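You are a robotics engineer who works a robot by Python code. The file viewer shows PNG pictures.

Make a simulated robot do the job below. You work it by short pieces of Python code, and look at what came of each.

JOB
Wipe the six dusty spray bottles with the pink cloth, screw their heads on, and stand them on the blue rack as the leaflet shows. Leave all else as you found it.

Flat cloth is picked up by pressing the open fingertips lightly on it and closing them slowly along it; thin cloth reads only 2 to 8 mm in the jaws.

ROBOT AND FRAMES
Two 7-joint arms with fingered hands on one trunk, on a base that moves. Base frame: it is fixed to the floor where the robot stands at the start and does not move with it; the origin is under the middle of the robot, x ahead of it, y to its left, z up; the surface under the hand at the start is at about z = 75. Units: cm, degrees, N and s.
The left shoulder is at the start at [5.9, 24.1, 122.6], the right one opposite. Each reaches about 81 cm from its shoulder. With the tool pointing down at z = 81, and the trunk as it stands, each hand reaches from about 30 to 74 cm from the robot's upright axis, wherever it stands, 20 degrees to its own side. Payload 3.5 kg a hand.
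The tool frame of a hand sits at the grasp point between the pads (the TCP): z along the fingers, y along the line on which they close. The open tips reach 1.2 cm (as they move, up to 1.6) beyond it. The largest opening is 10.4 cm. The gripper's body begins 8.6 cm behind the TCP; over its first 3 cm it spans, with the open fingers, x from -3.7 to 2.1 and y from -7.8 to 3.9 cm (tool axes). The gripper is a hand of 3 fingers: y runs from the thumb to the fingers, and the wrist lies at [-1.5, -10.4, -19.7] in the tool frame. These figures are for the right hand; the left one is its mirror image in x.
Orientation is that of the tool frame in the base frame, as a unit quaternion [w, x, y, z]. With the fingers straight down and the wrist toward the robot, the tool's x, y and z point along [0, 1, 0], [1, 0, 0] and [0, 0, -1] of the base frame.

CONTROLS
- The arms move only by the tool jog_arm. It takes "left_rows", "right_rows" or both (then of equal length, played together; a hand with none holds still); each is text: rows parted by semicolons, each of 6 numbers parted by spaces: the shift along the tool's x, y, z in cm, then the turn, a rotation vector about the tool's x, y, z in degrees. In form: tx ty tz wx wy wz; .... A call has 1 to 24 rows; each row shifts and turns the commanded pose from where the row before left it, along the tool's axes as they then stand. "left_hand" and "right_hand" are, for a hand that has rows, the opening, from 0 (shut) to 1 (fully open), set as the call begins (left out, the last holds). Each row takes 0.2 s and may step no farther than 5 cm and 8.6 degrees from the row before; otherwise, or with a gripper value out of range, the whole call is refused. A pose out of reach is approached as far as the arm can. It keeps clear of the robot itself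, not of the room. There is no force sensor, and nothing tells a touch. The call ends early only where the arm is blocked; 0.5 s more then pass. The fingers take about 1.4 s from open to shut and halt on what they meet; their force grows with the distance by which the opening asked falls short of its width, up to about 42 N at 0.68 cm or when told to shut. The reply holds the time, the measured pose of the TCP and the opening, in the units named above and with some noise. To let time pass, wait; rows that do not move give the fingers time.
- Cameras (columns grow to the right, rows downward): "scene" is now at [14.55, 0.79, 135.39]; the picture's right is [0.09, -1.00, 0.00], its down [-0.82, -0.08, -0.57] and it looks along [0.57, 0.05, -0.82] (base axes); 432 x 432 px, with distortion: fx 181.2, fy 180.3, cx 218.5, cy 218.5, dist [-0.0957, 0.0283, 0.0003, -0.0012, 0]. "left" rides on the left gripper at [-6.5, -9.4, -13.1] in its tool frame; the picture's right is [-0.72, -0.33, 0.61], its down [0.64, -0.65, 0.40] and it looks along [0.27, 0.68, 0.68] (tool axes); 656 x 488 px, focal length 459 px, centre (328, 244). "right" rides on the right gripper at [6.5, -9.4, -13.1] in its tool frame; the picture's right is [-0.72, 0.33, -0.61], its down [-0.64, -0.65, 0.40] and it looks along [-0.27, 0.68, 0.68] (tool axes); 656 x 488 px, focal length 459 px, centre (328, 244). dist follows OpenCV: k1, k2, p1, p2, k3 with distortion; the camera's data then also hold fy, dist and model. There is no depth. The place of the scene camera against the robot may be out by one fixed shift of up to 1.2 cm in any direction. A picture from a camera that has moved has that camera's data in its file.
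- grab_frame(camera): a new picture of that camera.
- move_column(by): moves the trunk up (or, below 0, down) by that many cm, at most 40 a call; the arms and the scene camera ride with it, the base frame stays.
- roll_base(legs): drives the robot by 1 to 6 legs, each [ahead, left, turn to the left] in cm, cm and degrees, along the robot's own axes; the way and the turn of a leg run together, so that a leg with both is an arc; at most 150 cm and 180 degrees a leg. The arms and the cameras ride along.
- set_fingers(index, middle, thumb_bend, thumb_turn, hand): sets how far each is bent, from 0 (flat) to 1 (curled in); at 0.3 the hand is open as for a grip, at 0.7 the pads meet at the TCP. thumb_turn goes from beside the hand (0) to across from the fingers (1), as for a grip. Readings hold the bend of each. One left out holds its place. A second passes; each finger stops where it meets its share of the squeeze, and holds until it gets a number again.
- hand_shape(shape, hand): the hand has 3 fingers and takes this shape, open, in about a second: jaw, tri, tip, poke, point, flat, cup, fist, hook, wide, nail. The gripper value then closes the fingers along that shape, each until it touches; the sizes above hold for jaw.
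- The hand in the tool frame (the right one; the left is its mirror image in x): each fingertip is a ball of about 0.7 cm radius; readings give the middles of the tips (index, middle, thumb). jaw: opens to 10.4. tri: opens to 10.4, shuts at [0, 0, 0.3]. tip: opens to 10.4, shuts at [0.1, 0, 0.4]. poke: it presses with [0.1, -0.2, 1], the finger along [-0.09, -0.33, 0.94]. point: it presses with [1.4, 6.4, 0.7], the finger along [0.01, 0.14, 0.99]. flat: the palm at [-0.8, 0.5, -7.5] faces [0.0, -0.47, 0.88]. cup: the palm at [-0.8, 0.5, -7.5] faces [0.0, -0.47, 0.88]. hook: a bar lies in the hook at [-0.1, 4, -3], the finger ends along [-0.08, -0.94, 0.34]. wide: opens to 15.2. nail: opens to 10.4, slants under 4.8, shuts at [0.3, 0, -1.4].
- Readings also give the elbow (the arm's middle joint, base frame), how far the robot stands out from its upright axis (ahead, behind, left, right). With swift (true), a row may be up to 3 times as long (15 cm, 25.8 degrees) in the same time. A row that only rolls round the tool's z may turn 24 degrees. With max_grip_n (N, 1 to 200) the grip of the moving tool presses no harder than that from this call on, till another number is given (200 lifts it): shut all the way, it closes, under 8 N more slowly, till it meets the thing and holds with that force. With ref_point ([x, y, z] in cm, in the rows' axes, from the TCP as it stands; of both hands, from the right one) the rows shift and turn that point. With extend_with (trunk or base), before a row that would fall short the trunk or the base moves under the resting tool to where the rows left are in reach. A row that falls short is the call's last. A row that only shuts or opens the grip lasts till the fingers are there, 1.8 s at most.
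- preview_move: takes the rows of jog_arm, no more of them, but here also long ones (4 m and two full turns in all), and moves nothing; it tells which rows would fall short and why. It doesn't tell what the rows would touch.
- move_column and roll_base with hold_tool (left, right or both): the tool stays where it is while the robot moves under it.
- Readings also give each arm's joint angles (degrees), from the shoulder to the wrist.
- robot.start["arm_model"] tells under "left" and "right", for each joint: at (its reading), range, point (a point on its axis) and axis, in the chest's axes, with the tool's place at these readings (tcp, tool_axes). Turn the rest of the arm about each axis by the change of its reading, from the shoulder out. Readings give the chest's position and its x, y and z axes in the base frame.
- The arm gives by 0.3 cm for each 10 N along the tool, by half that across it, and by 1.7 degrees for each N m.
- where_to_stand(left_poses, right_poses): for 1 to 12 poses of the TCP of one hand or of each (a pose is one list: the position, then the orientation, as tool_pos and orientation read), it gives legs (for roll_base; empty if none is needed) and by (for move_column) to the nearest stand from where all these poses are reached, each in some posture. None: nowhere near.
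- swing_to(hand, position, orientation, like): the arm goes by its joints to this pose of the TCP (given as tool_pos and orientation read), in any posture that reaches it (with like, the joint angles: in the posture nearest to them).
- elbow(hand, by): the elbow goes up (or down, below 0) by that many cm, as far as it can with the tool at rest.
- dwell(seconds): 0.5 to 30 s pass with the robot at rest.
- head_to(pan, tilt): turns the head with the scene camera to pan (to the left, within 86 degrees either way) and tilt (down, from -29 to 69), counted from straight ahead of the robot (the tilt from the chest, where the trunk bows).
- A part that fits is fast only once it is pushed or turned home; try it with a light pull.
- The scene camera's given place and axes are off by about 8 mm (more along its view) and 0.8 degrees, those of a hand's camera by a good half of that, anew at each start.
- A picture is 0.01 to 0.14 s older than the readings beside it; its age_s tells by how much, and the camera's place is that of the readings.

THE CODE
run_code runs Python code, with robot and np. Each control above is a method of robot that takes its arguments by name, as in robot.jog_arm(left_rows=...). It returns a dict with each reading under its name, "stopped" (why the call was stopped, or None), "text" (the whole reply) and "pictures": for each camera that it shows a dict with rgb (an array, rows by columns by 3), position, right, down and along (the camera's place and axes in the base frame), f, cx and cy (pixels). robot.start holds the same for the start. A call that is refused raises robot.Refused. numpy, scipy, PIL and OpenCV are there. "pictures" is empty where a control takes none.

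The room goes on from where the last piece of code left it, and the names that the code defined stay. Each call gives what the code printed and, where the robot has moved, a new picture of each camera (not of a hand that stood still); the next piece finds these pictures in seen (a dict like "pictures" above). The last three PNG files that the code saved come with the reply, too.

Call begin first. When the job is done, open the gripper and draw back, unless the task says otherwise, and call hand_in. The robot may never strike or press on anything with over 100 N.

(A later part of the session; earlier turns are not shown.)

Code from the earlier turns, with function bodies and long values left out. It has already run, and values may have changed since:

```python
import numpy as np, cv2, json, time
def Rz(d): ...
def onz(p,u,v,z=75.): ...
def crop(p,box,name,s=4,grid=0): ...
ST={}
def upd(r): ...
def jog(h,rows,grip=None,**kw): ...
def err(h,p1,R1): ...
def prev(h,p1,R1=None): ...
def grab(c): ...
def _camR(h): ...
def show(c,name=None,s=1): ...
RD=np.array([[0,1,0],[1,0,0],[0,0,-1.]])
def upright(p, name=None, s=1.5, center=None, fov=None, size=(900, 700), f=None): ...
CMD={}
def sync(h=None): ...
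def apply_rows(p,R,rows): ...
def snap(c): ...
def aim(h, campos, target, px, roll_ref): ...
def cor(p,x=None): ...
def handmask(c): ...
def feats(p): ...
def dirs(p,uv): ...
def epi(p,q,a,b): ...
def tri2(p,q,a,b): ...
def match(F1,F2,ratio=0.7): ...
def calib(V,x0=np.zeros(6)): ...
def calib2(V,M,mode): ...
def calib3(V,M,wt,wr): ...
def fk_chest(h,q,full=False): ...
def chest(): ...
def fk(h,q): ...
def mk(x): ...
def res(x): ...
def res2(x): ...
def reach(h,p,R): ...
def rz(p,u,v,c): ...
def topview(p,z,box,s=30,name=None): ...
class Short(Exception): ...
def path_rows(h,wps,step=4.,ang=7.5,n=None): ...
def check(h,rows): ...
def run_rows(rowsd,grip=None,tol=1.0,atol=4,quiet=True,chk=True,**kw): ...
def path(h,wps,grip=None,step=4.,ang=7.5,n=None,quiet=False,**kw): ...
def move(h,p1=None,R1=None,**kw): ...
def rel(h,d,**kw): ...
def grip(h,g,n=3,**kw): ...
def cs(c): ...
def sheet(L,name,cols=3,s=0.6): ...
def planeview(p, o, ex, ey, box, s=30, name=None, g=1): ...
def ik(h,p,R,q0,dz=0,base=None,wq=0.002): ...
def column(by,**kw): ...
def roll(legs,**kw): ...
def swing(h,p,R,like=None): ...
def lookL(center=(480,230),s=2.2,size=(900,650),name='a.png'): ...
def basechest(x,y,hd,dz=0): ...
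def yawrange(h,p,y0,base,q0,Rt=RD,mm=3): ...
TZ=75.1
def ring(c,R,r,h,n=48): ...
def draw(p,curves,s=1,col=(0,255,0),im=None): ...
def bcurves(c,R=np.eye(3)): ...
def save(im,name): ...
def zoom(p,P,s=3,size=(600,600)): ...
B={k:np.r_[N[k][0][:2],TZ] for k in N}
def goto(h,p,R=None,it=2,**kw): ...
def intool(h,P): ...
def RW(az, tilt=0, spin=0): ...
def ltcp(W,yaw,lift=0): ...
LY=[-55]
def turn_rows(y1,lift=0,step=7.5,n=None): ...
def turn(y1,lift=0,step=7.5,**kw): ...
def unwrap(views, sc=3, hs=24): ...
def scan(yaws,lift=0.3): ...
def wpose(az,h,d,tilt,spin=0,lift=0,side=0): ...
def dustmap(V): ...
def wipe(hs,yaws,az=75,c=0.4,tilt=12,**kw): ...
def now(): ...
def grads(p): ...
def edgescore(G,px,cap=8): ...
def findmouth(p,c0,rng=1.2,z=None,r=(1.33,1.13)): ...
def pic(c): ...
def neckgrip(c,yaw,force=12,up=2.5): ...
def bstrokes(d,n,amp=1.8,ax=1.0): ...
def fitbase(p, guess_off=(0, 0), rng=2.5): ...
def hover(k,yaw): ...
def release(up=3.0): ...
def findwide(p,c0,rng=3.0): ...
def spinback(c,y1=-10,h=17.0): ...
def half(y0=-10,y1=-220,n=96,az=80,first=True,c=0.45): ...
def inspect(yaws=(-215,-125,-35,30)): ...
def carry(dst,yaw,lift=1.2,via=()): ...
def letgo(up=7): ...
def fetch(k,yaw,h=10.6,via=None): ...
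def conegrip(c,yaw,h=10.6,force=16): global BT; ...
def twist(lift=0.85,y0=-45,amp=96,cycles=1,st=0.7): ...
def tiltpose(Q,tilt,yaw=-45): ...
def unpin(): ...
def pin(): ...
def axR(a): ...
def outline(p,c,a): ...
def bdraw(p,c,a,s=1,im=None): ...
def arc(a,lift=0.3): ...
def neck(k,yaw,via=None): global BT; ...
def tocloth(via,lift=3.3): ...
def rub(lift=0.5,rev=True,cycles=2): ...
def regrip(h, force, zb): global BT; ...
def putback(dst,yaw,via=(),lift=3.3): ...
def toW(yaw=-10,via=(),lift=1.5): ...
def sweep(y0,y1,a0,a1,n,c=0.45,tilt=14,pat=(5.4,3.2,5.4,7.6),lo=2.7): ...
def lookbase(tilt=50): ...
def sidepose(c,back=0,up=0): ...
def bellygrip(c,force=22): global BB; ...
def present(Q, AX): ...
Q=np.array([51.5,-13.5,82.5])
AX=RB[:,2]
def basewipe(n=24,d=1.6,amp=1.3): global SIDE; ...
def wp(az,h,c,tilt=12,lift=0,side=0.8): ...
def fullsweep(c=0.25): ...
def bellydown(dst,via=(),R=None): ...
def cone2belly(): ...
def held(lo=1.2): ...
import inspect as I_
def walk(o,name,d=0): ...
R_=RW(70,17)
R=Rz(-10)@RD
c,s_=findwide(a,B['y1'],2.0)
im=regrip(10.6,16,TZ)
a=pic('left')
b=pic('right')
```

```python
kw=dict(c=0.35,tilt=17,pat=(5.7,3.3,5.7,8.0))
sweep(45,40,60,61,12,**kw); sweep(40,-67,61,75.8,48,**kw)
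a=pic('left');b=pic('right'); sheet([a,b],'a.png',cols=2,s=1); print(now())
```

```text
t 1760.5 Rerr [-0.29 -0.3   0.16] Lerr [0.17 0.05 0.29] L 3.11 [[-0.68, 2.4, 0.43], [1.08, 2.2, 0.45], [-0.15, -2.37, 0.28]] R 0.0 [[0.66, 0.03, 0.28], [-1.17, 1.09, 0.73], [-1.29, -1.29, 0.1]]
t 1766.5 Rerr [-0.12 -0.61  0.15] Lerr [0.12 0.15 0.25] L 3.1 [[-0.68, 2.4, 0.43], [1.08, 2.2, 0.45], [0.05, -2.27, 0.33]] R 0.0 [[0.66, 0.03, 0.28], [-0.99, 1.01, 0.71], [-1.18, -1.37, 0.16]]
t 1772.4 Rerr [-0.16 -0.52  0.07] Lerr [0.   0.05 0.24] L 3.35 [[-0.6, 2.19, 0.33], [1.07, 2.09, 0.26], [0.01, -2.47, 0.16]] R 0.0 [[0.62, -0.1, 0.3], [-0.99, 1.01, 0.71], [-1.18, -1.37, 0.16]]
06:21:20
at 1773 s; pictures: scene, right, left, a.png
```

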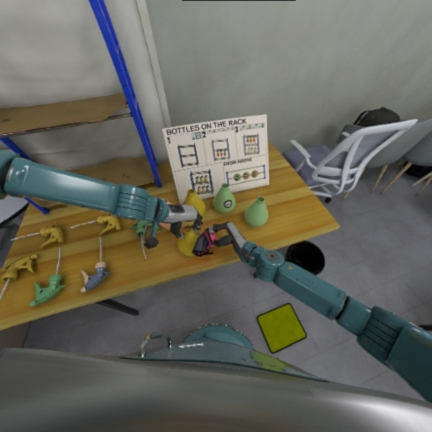

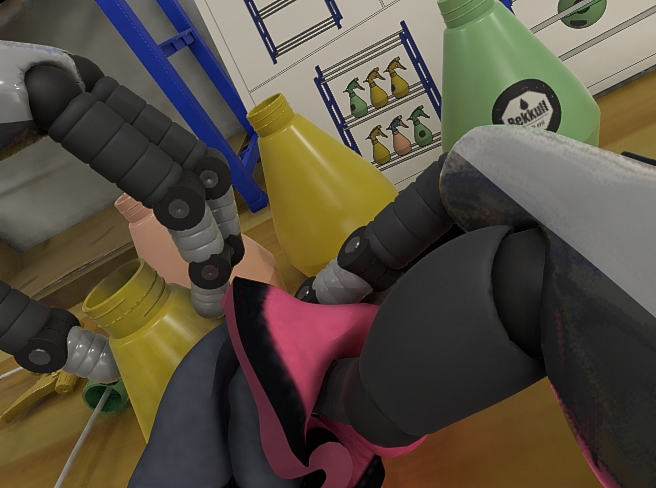

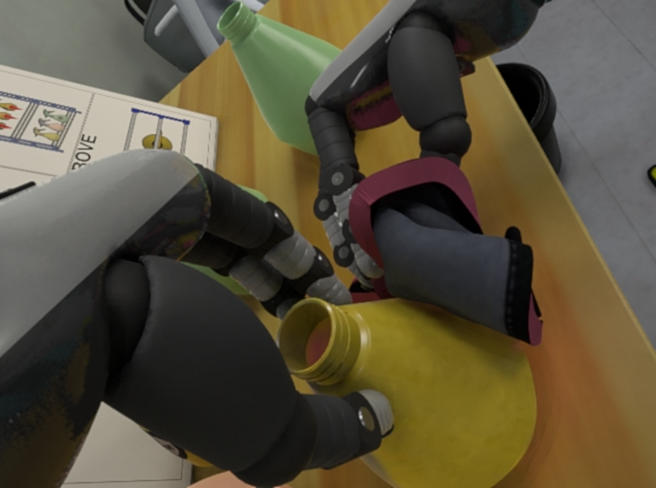

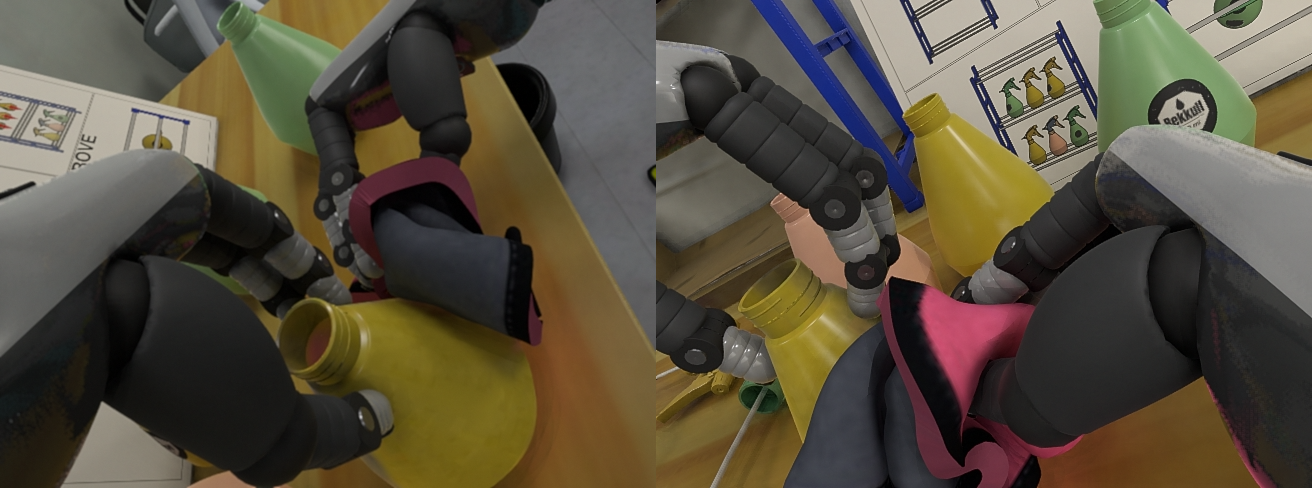

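```python
sweep(-67,-228,75.8,98,72,**kw); sweep(-228,-236,98,100,12,**kw)
move('right',*wp(90,9,9,14),quiet=True,step=3)
V=inspect((-235,-145,-55,20)); save(unwrap(V),'b.png'); sheet([v[0] for v in V],'a.png',cols=2,s=1); print(now())
```

```text
t 1777.8 Rerr [-0.33 -0.35  0.24] Lerr [ 0.05 -0.07  0.4 ] L 3.28 [[-0.6, 2.19, 0.33], [1.05, 2.08, 0.36], [0.02, -2.47, 0.3]] R 0.0 [[0.62, -0.1, 0.3], [-1.28, 0.78, 0.63], [-1.24, -1.51, 0.21]]
t 1783.7 Rerr [-0.09 -0.64  0.26] Lerr [ 0.07 -0.14  0.36] L 3.13 [[-0.63, 2.31, 0.42], [1.05, 2.08, 0.36], [-0.08, -2.56, 0.24]] R 0.0 [[0.64, -0.14, 0.26], [-1.2, 0.81, 0.64], [-1.21, -1.54, 0.1]]
t 1789.7 Rerr [ 0.18 -0.23  0.22] Lerr [0.   0.04 0.33] L 3.11 [[-0.63, 2.31, 0.42], [1.09, 2.19, 0.37], [0.15, -2.46, 0.24]] R 0.0 [[0.64, -0.14, 0.26], [-1.2, 0.81, 0.64], [-1.21, -1.54, 0.1]]
t 1792.7 Rerr [-0.11 -0.58 -0.1 ] Lerr [-0.05  0.06  0.34] L 3.12 [[-0.63, 2.31, 0.42], [1.09, 2.19, 0.37], [0.15, -2.46, 0.24]] R 0.0 [[0.62, -0.21, 0.24], [-1.2, 0.81, 0.64], [-1.19, -1.59, 0.27]]
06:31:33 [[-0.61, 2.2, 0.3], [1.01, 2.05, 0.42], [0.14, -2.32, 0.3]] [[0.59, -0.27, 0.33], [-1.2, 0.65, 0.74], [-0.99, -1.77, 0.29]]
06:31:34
at 1811 s; pictures: scene, right, left, b.png, a.png
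```

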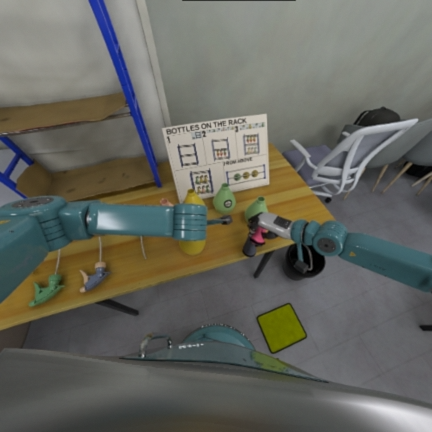

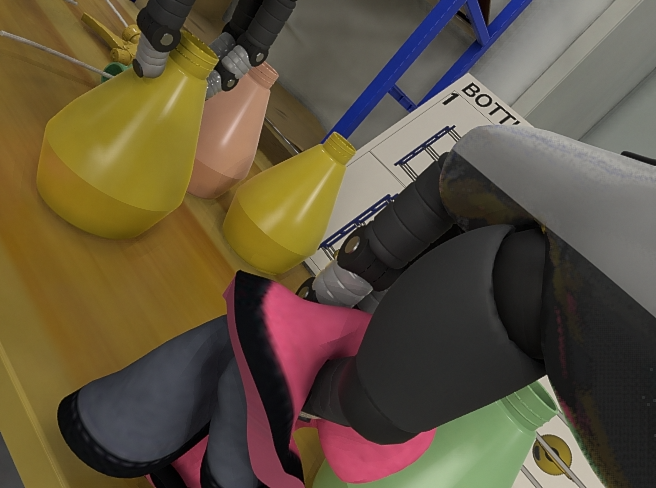

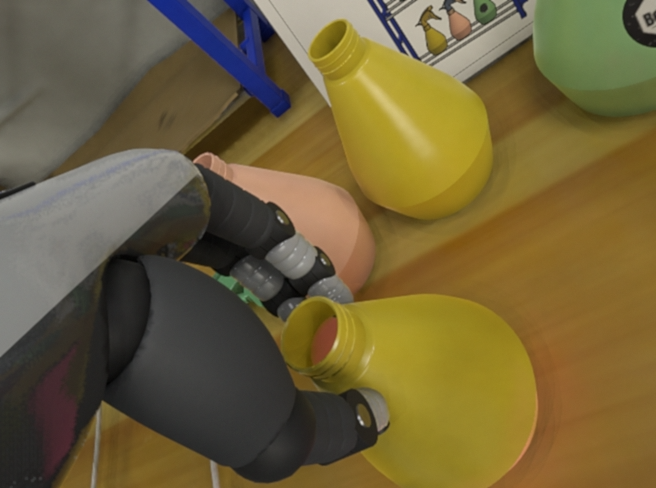

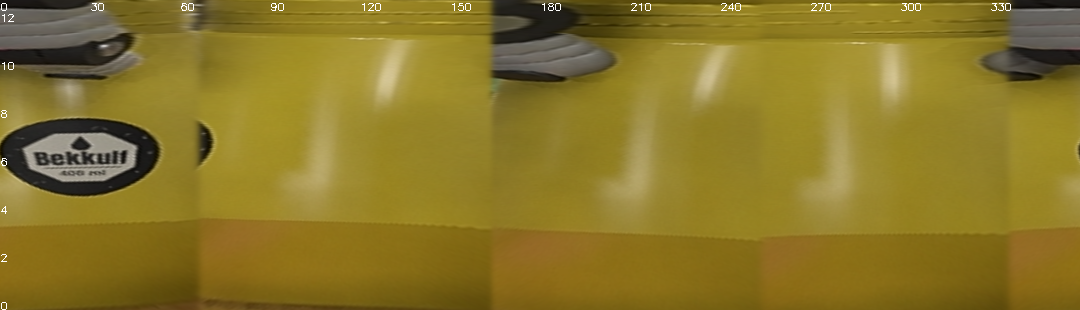

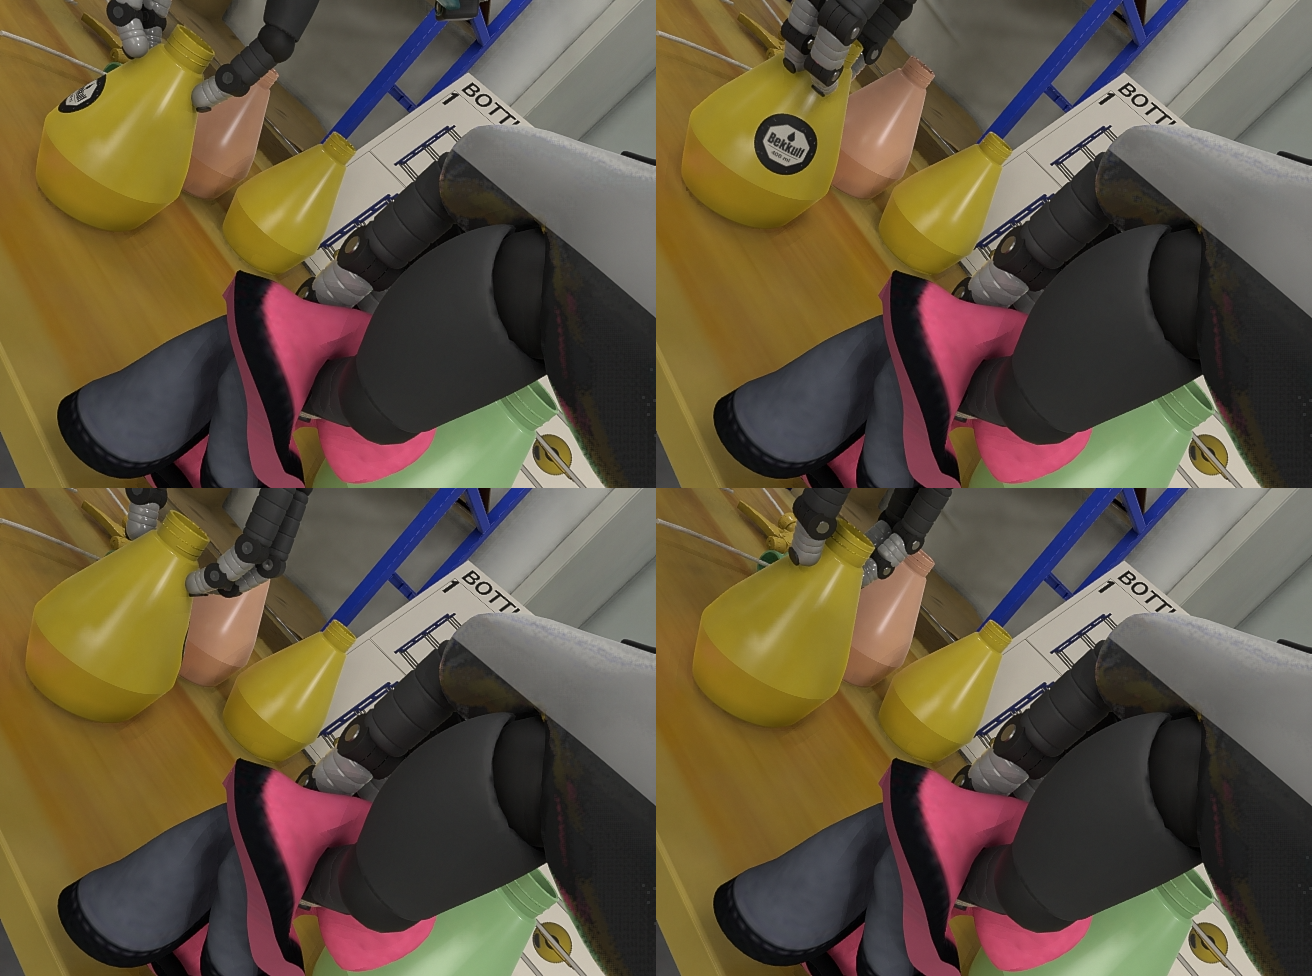

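```python
c,l=cone2belly(); print(ST['left_finger_gap']); 
sheet([l,pic('left')],'a.png',cols=2,s=1); print(now(),Q,AX)
```

```text
left gap 3.27 tips [[-0.61, 2.24, 0.43], [1.11, 2.04, 0.41], [0.07, -2.48, 0.28]] bend [0.58, 0.59, 0.57, 1.0]
[ 49.2  -12.52  75.1 ] 14.346871930641665
[ 49.16 -12.6   75.1 ] 15.646086721020577
off [-0.03 -0.2   0.05]
left gap 8.15 tips [[-0.65, 4.78, 0.39], [1.13, 4.73, 0.39], [0.06, -4.92, 0.31]] bend [0.38, 0.39, 0.39, 0.99]
8.15
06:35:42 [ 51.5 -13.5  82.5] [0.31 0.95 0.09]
at 1830 s; pictures: scene, left, a.png
```

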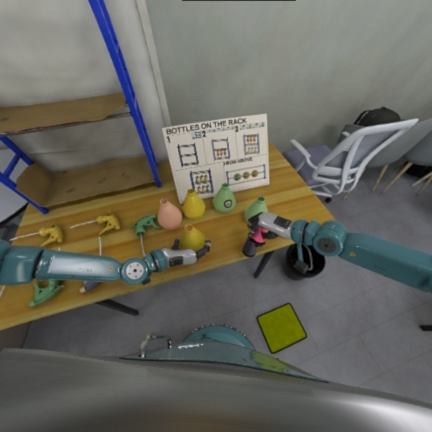

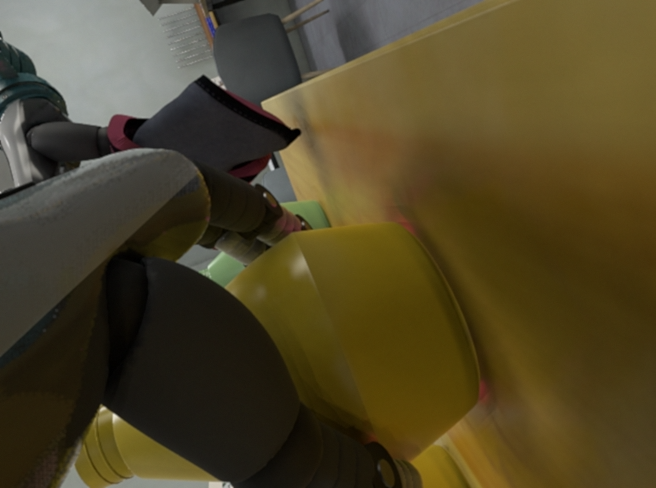

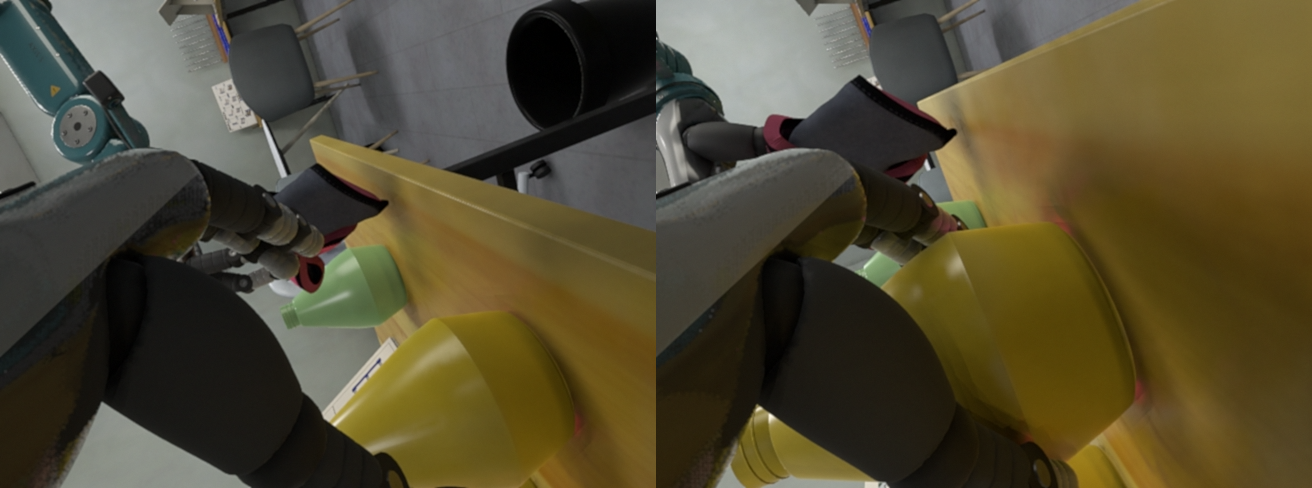

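```python
basewipe(d=1.7); print(ST['left_finger_gap'],ST['right_finger_gap'])
```

```text
Rerr [-0.1   0.01 -0.09] Lerr [0.03 0.09 0.07] L 8.04 [[-0.49, 4.82, 0.37], [1.14, 4.67, 0.41], [0.1, -4.95, 0.26]]
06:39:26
8.13 0.0
at 1854 s; pictures: scene, right, left, a.png
```

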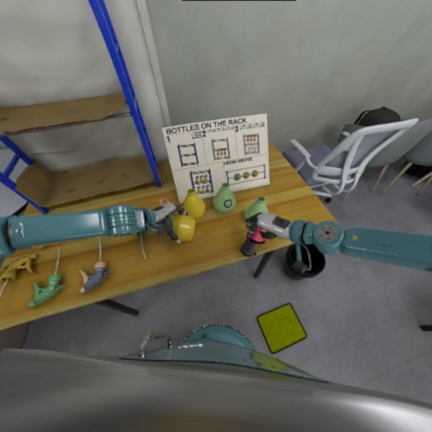

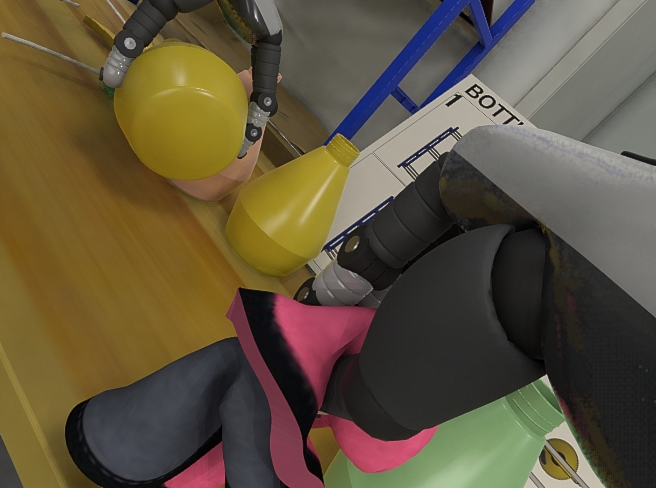

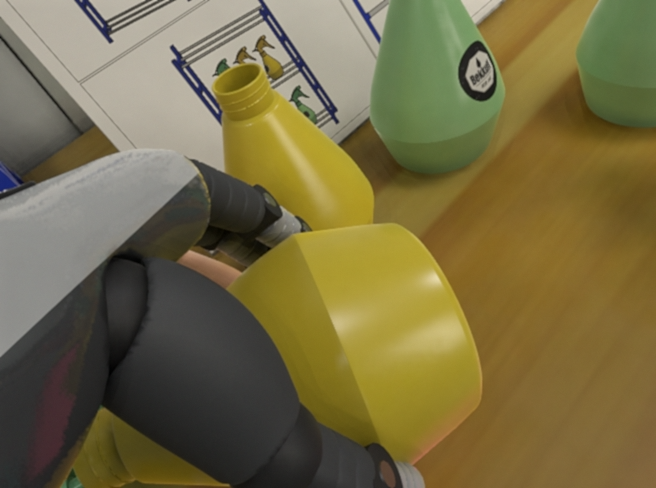

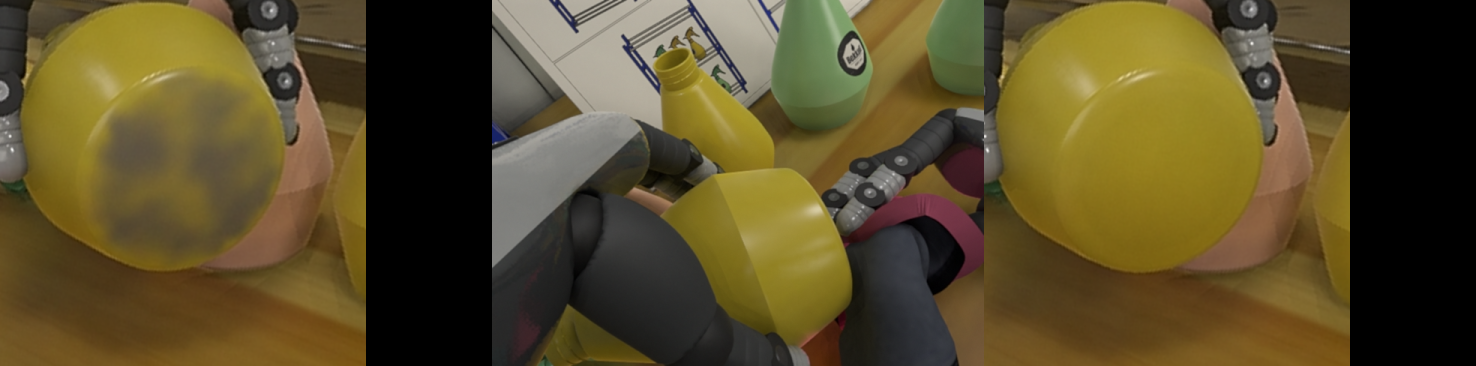

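```python
c,im=bellydown(np.array([50.,-10.,TZ])); B['y1']=c; save(im,'a.png'); print(now())
move('left',[46,10,97],Rz(-40)@RD)
```

```text
left gap 9.88 tips [[-0.58, 5.84, 0.33], [1.09, 5.85, 0.36], [-0.05, -5.87, 0.18]] bend [0.3, 0.31, 0.34, 0.97]
Traceback (most recent call last):
  File "code143", line 1, in <module>
    c,im=bellydown(np.array([50.,-10.,TZ])); B['y1']=c; save(im,'a.png'); print(now())
         ~~~~~~~~~^^^^^^^^^^^^^^^^^^^^^^^^^
  File "code115", line 9, in bellydown
    path('left',[(p-R[:,2]*7+[0,0,1],R),(p-R[:,2]*8+[0,0,14],R)],step=2.5,quiet=True)
    ~~~~^^^^^^^^^^^^^^^^^^^^^^^^^^^^^^^^^^^^^^^^^^^^^^^^^^^^^^^^^^^^^^^^^^^^^^^^^^^^^
Short: chunk 0: left hand would fall short: row 9 (row 9: joint 4 at its end (1 is at the shoulder); short by 2.1 cm and 0.0 degrees; the last pose is in reach with the trunk moved by 5.0 cm; with extend_with the robot looks for a place from which the rows are in reach)
left fingertips at the last pose, as now bent (base frame): [[41.3, -13.3, 96.1], [42.2, -13.5, 97.5], [45.6, -2.3, 96.7]]
at 1873 s; pictures: scene, left
```

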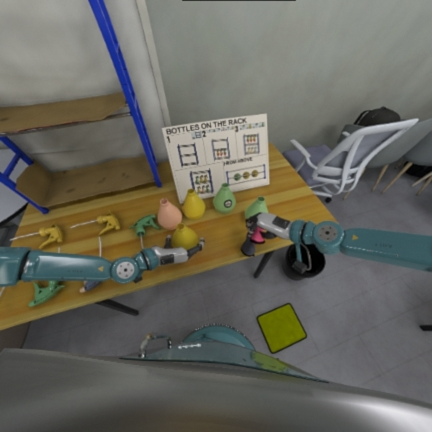

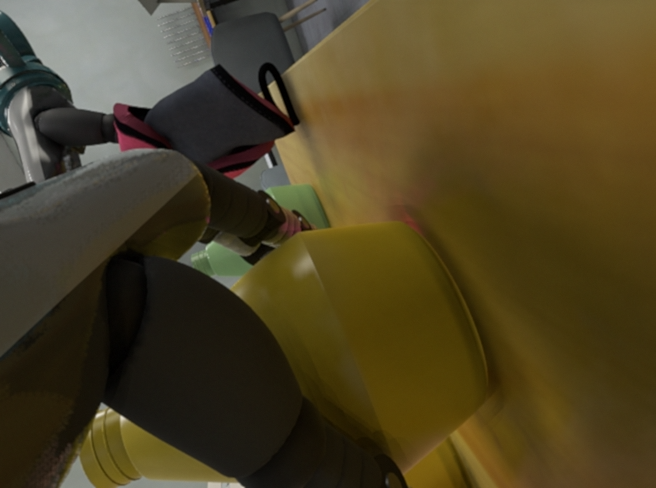

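```python
p,R=CMD['left']; dst=np.array([50.,-10.,TZ])
path('left',[(p-R[:,2]*7+[0,0,1],R),(p-R[:,2]*7+[1,0,10],R)],step=2.5,quiet=True)
path('left',[(dst+[-2,2,20],Rz(-70)@RD),(dst+[0,0,18],Rz(-40)@RD)],quiet=True,grip=0.6); LY[0]=-40
a=cs('left'); c,s_=findwide(a,dst,1.5); print('now at',c,s_); B['y1']=c
move('left',[52,10,97],Rz(-40)@RD)
# right hand to the free part of the table
R=Rz(10)@RD
path('right',[([45,-36,94],None),([48,-52,92],R)],ang=6)
pr=cs('right'); ps=pic('scene'); crop(ps,(180,140,380,300),'a.png',s=4); print(now())
```

```text
now at [ 50.   -10.06  75.1 ] 15.468601396308081
left at [51.92  9.78 97.36] err [-0.08 -0.22  0.36] 0.5 deg gap 6.29 q [104.6, 91.3, -109.5, 126.7, 73.4, -44.6, 15.7]
right at [ 48.09 -51.84  91.86] err [ 0.09  0.16 -0.14] 0.3 deg gap 0.0 q [119.9, 46.4, -146.0, 102.1, 63.6, -18.1, 50.7]
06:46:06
at 1893 s; pictures: scene, right, left, a.png
```

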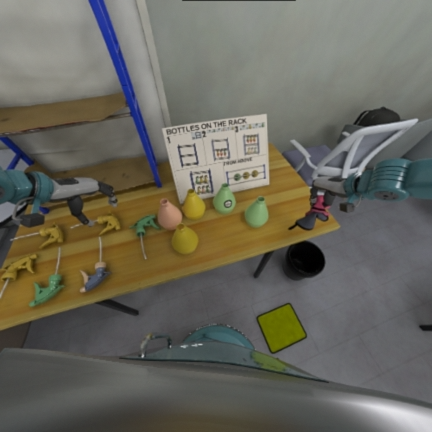

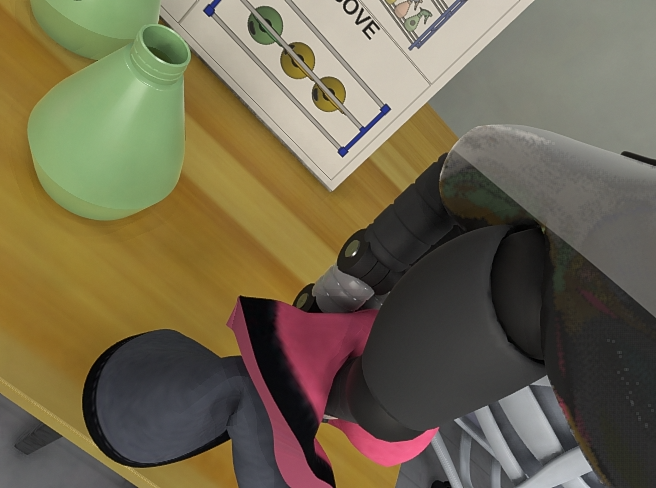

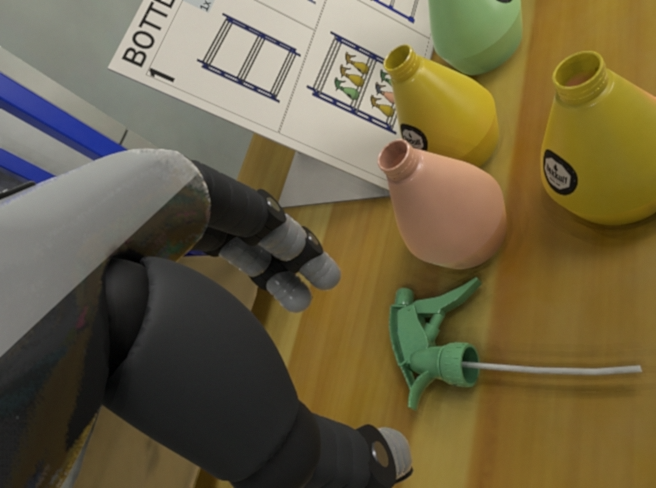

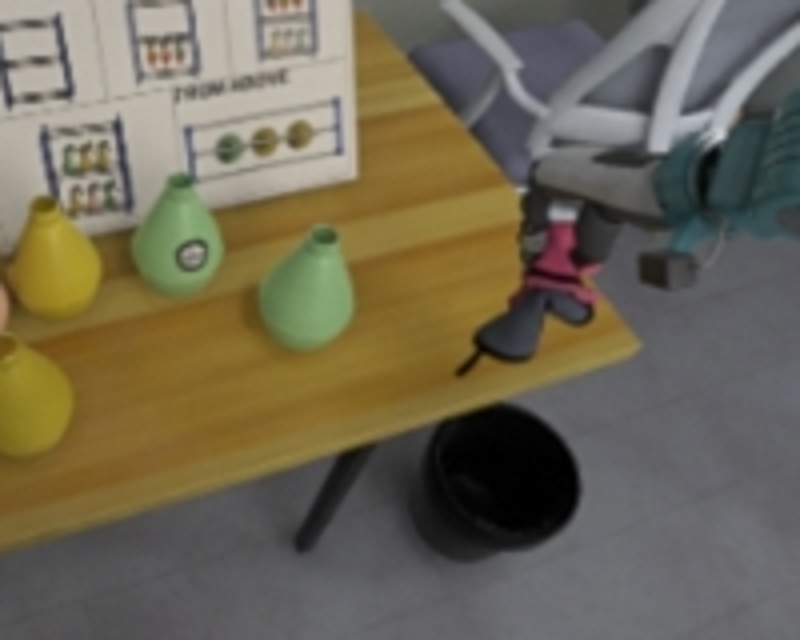

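```python
R=CMD['right'][1]
path('right',[([56,-53,89],R),([59,-54,83],R),([61,-55,78.5],R)],step=2.5)
grip('right',0.7,n=4)
r=upd(robot.set_fingers(hand='right',index=0.25,middle=0.5))
path('right',[([59,-55,90],R)],step=3)
pr=cs('right'); ps=pic('scene'); crop(ps,(180,140,380,300),'a.png',s=4); print(now())
```

```text
right at [ 61.13 -54.7   78.32] err [ 0.13  0.3  -0.18] 0.4 deg gap 0.0 q [73.0, 18.9, -97.3, 24.9, 116.8, -30.3, -35.2]
right gap 7.33 tips [[0.61, 4.47, 0.39], [-1.1, 4.27, 0.36], [0.01, -4.56, 0.26]] bend [0.42, 0.42, 0.42, 0.99]
right at [ 59.19 -54.99  89.87] err [ 0.19  0.01 -0.13] 0.2 deg gap 9.6 q [96.0, 36.6, -117.6, 63.8, 104.1, -27.9, -1.9]
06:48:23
at 1908 s; pictures: scene, right, a.png
```

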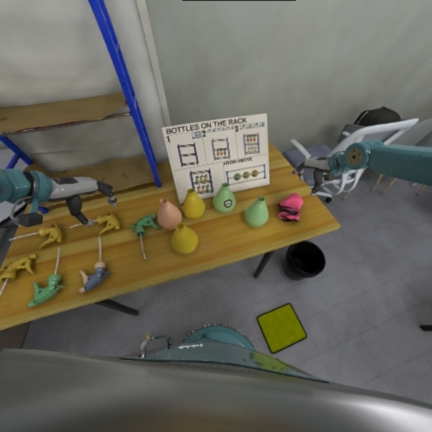

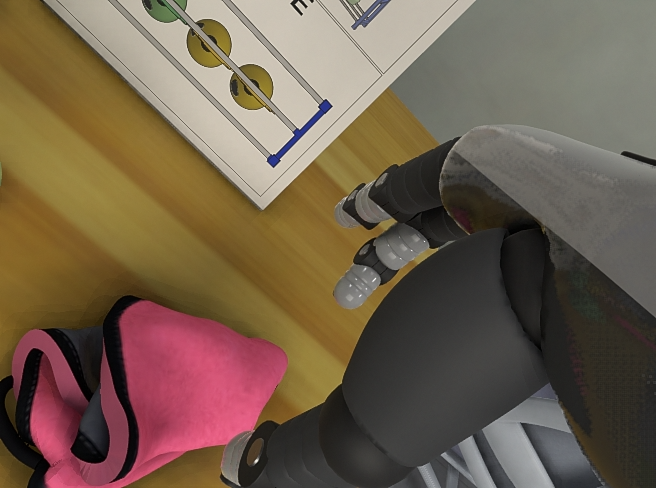

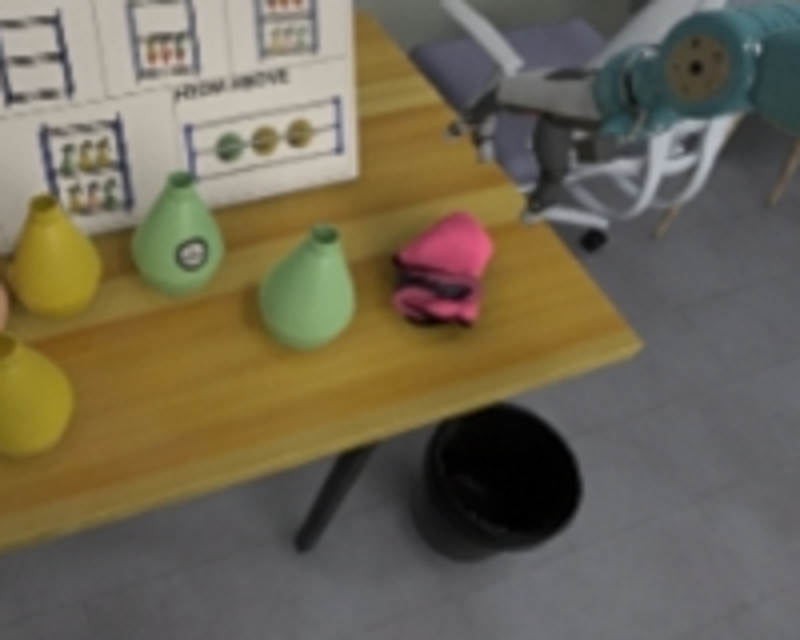

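```python
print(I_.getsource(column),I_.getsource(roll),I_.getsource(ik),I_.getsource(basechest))
print({k:v for k,v in ST.items() if k not in('last','text','pictures')})
print(robot.start['text'][:1500])
```

```text
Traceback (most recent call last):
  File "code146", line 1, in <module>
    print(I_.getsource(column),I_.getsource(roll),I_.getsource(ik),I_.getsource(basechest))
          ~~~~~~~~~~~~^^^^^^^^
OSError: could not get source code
at 1908 s; pictures: none, as the robot has not moved
```

```python
upd(robot.hand_shape(hand='right',shape='jaw')); sync()
path('right',[([52,-52,95],None)],grip=0.6)
column(20)
def tobase(p,R):
    bx,by,bh=ST['robot x, y, heading']; return Rz(bh)@np.array(p,float)+[bx,by,0],Rz(bh)@R
HL=(np.array([44,22,112.]),RD); HR=(np.array([44,-22,112.]),RD)
swing('right',*tobase(*HR),like=[25,18,-8,130,12,-100,20])
swing('left',*tobase(*HL),like=[25,18,-8,130,12,-100,20])
P=[]
for pan,tilt in [(84,25),(-84,25),(84,60),(-84,60)]:
    upd(robot.head_to(pan=pan,tilt=tilt)); P.append(pic('scene'))
sheet(P,'a.png',cols=2,s=1.6); print(now())
```

```text
right at [ 51.96 -52.07  94.82] err [-0.04 -0.07 -0.18] 0.1 deg gap 6.39 q [109.3, 49.8, -123.4, 94.3, 79.3, -31.2, 27.6]
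chest [3.89, -13.08, 142.39] [0.9649, -0.262, -0.0183] L [ 52.27   9.89 116.95] R [ 52.13 -52.01 115.01]
right swung to [ 39.8  -45.45 111.92] (array([-0.05,  0.06, -0.08]), np.float64(0.2091136353788903)) [17.6, 25.0, -18.3, 123.5, 15.3, -95.1, 28.2]
left swung to [ 51.26  -3.08 111.97] (array([-0.05, -0.05, -0.03]), np.float64(0.2183712249472281)) [17.5, 24.9, -18.1, 123.5, 15.4, -95.1, 28.1]
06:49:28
at 1932 s; pictures: scene, right, left, a.png
```

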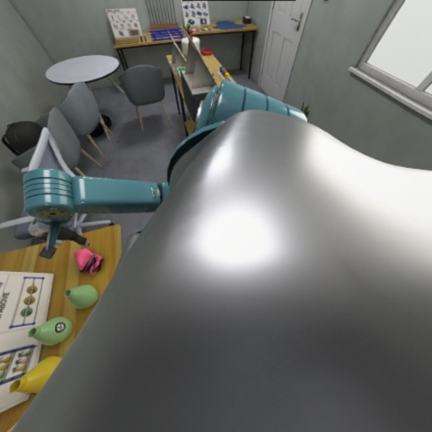

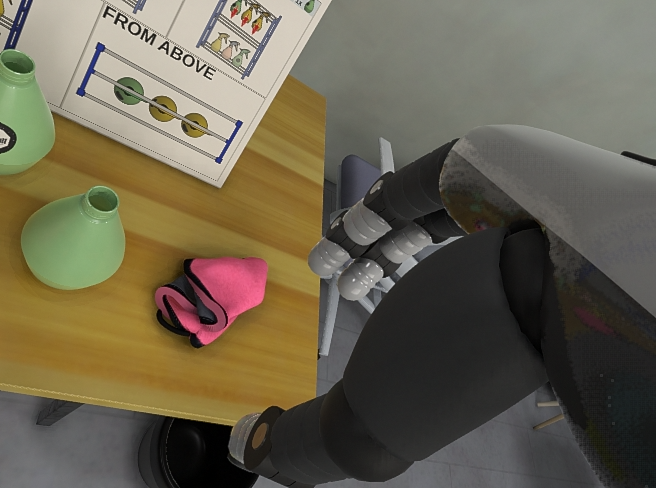

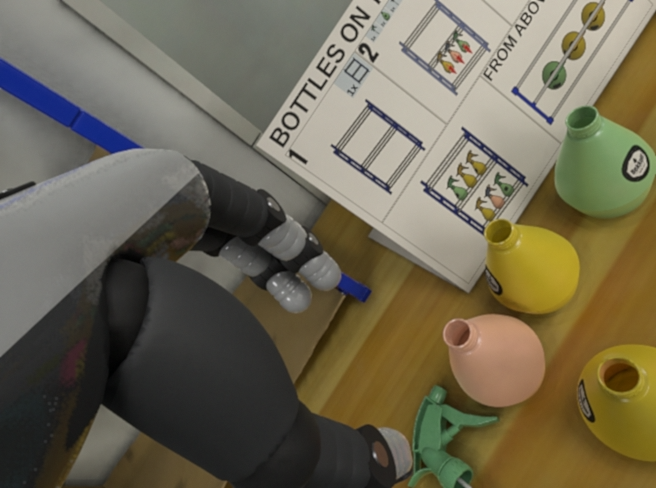

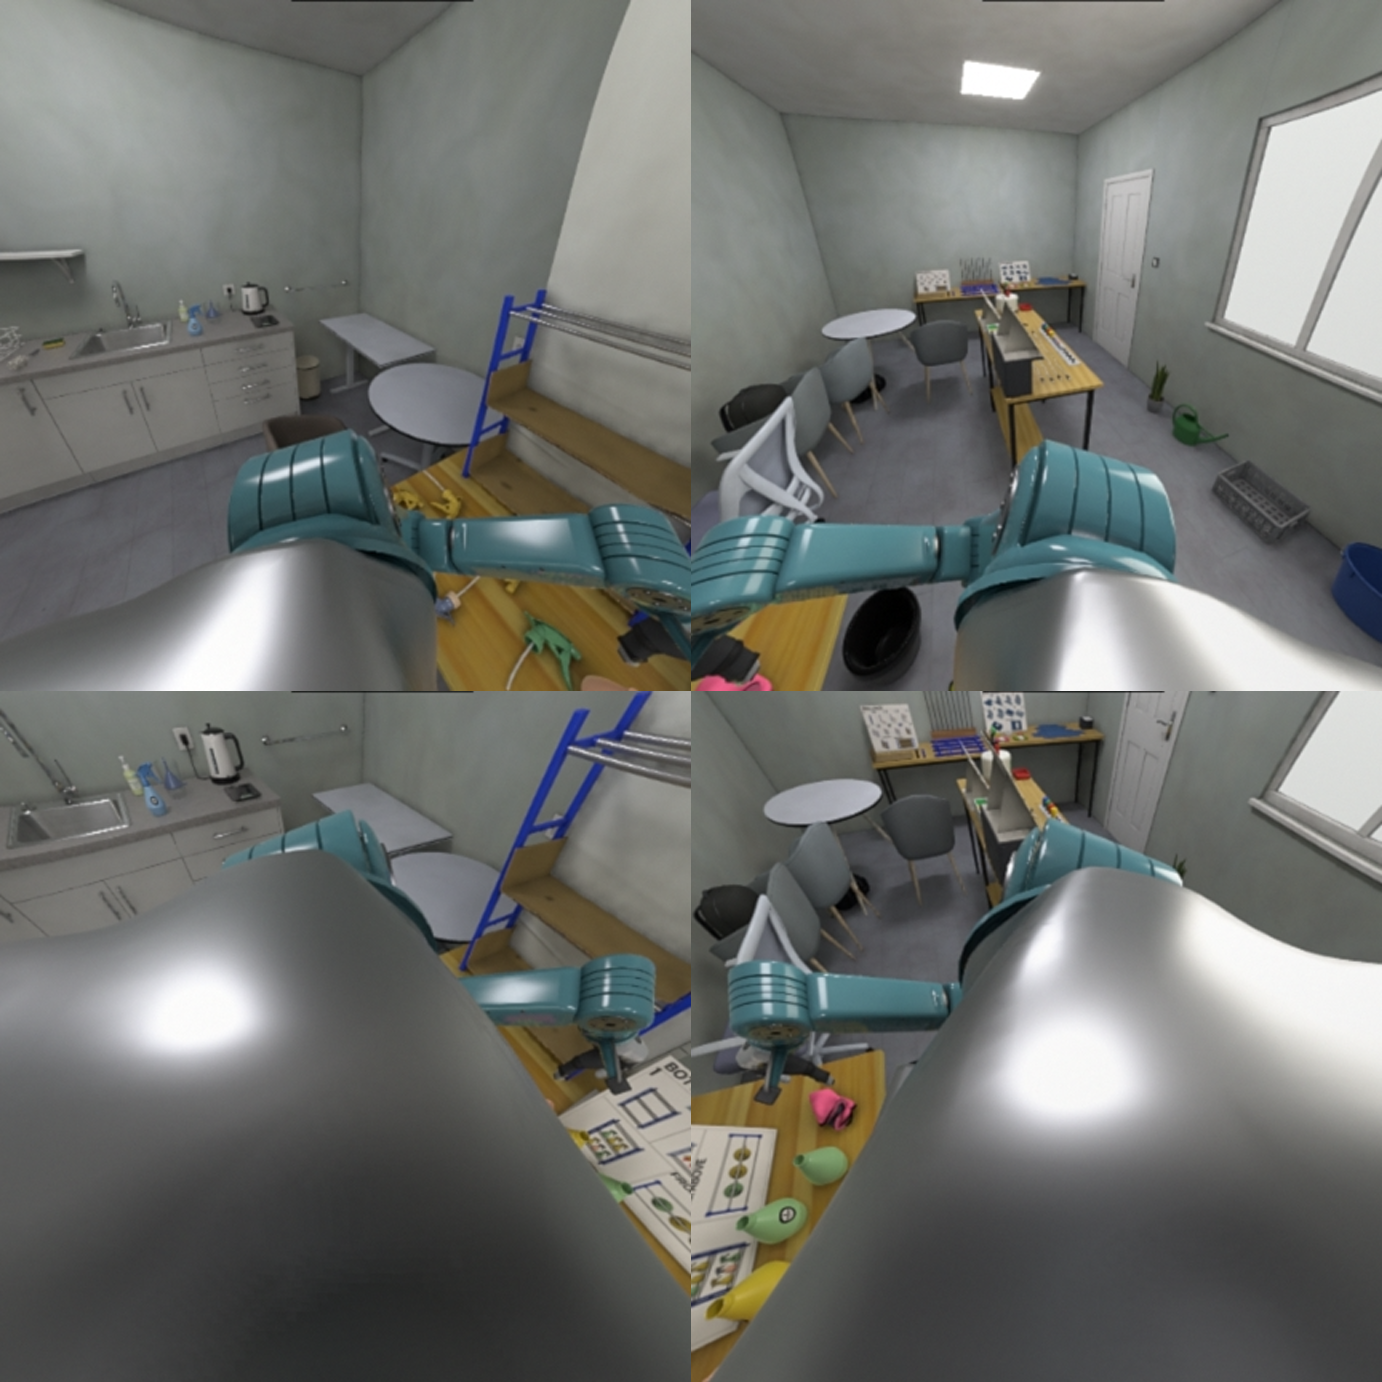

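```python
PAN=P
f=lambda i,u,v,z=0:onz(P[i],(u-691*(i%2))/1.6,(v-691*(i//2))/1.6,z)
for n,a in dict(crate=(1,1275,545),crate2=(1,1215,500),bucket=(1,1345,615),can=(1,1190,445),plant=(1,1155,412),door=(1,1130,372),benchleg=(1,1090,445),benchtop1=(1,1100,385,75),benchtop2=(1,1005,402,75),benchtop3=(1,975,312,75),far1=(1,915,297,75),far2=(1,1085,283,75),kit1=(0,0,515),kit2=(0,295,420),chairL=(0,270,420,78),round1=(0,370,400,74),round2=(0,440,443,74),round3=(0,430,366,74),gchair=(1,930,400),gchair2=(1,860,442),gchair3=(1,835,497)).items(): print(n,f(*a))
crop(P[1],(120,140,290,290),'a.png',s=6)
```

```text
crate [-138.89  -90.29    0.  ]
crate2 [-125.09 -122.22    0.  ]
bucket [-142.49  -60.58    0.  ]
can [-139.08 -170.18    0.  ]
plant [-132.95 -214.65    0.  ]
door [-142.37 -288.33    0.  ]
benchleg [ -61.6  -185.08    0.  ]
benchtop1 [ -51.29 -154.08   75.  ]
benchtop2 [   1.59 -146.41   75.  ]
benchtop3 [  23.03 -302.02   75.  ]
far1 [  96.78 -375.61   75.  ]
far2 [-123.46 -414.87   75.  ]
kit1 [-150.73  172.09    0.  ]
kit2 [ 37.13 200.28   0.  ]
chairL [ 13.02 105.57  78.  ]
round1 [ 63.67 108.96  74.  ]
round2 [77.94 69.19 74.  ]
round3 [114.82 128.84  74.  ]
gchair [  71.72 -267.3     0.  ]
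gchair2 [ 117.91 -214.66    0.  ]
gchair3 [ 114.64 -162.87    0.  ]
at 1932 s; pictures: a.png
```

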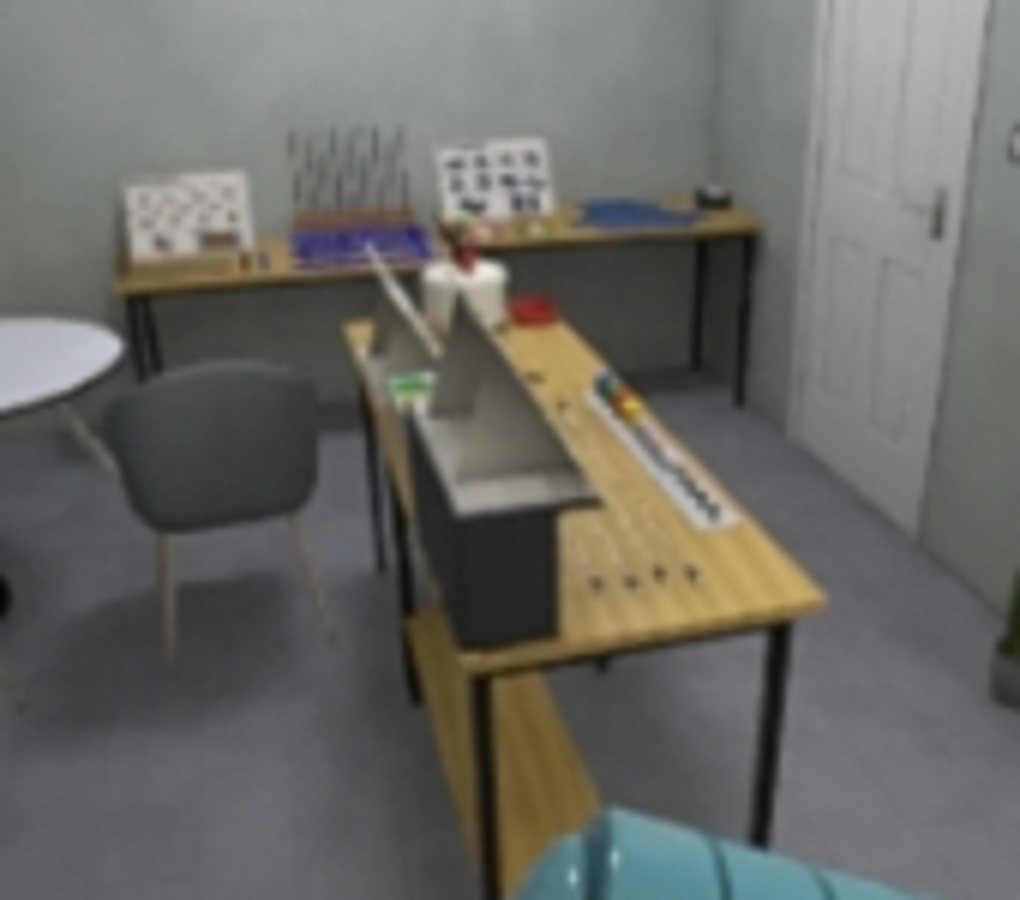

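```python
upd(robot.head_to(pan=-84,tilt=35))
roll([[0,0,-45]])
a=pic('scene'); roll([[0,0,-30]]); b=pic('scene'); upd(robot.head_to(pan=-45,tilt=35)); c=pic('scene')
sheet([a,b,c],'a.png',cols=3,s=1.2); print(ST['stands out'],now())
```

```text
base [3.42, -12.74, -61.4] L [ 43.68 -40.7  111.92] R [  5.16 -61.85 111.91]
base [3.29, -12.86, -91.3] L [ 24.4  -56.97 111.99] R [-19.49 -56.25 111.98]
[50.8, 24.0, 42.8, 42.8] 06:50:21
at 1940 s; pictures: scene, right, left, a.png
```

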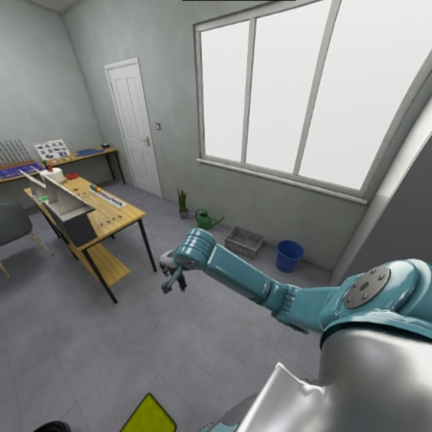

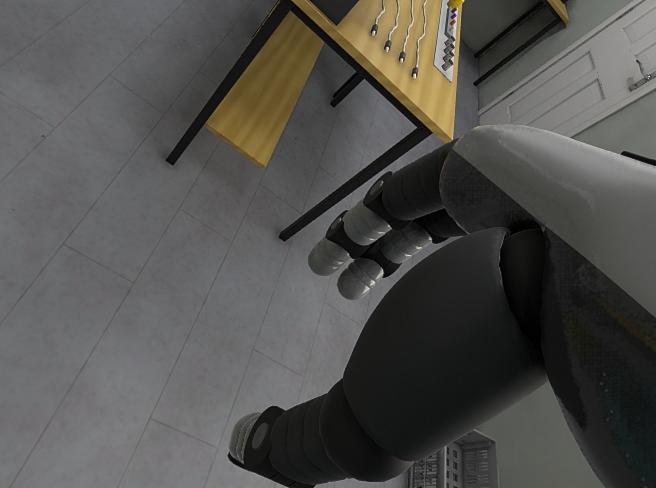

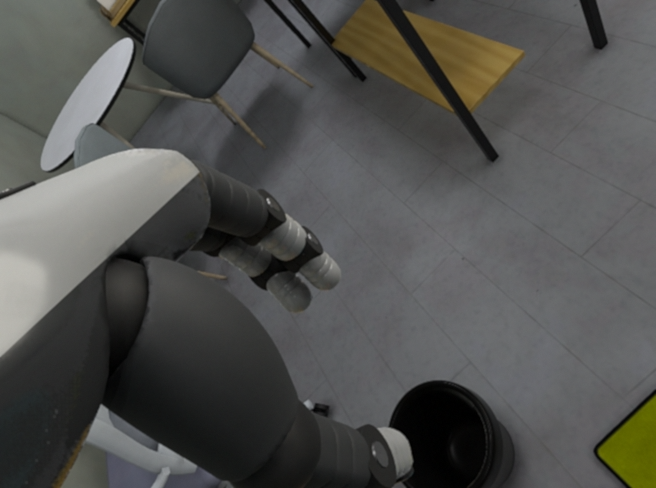

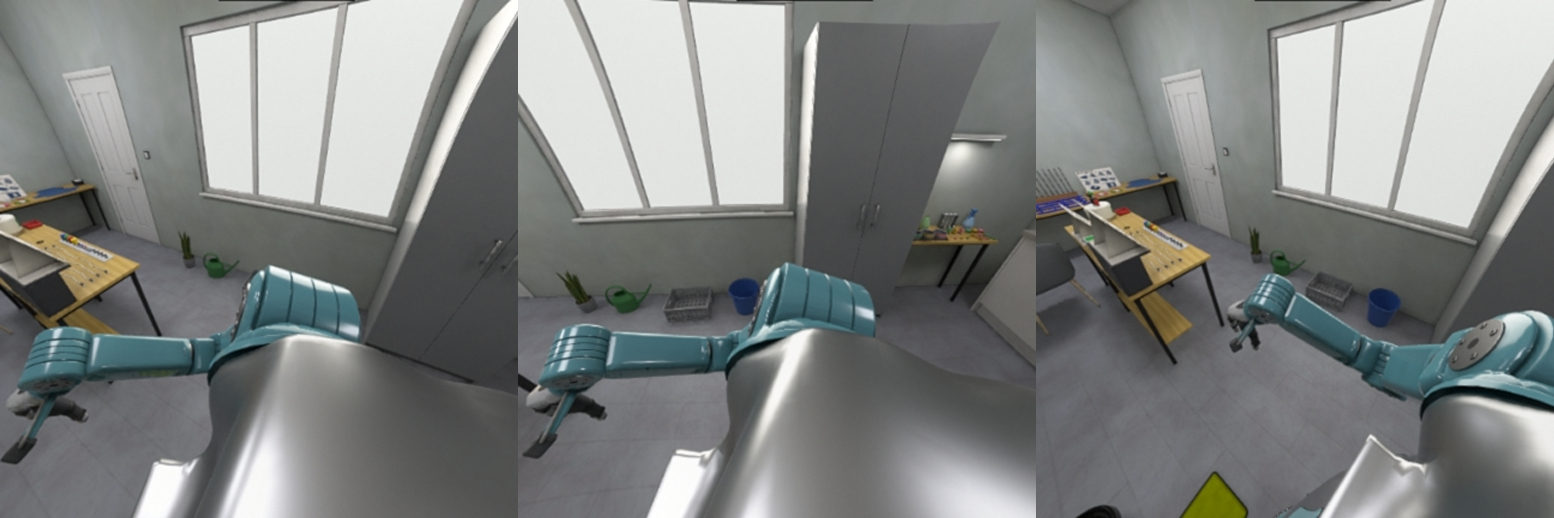

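```python
roll([[0,0,-80]]); upd(robot.head_to(pan=0,tilt=45)); a=pic('scene'); upd(robot.head_to(pan=-45,tilt=35)); b=pic('scene')
BK=[a,b]; sheet([a,b],'a.png',cols=2,s=1.7); print(now())
```

```text
base [3.1, -12.41, -171.0] L [-36.55 -41.35 111.91] R [-43.54   2.05 112.01]
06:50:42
at 1948 s; pictures: scene, right, left, a.png
```

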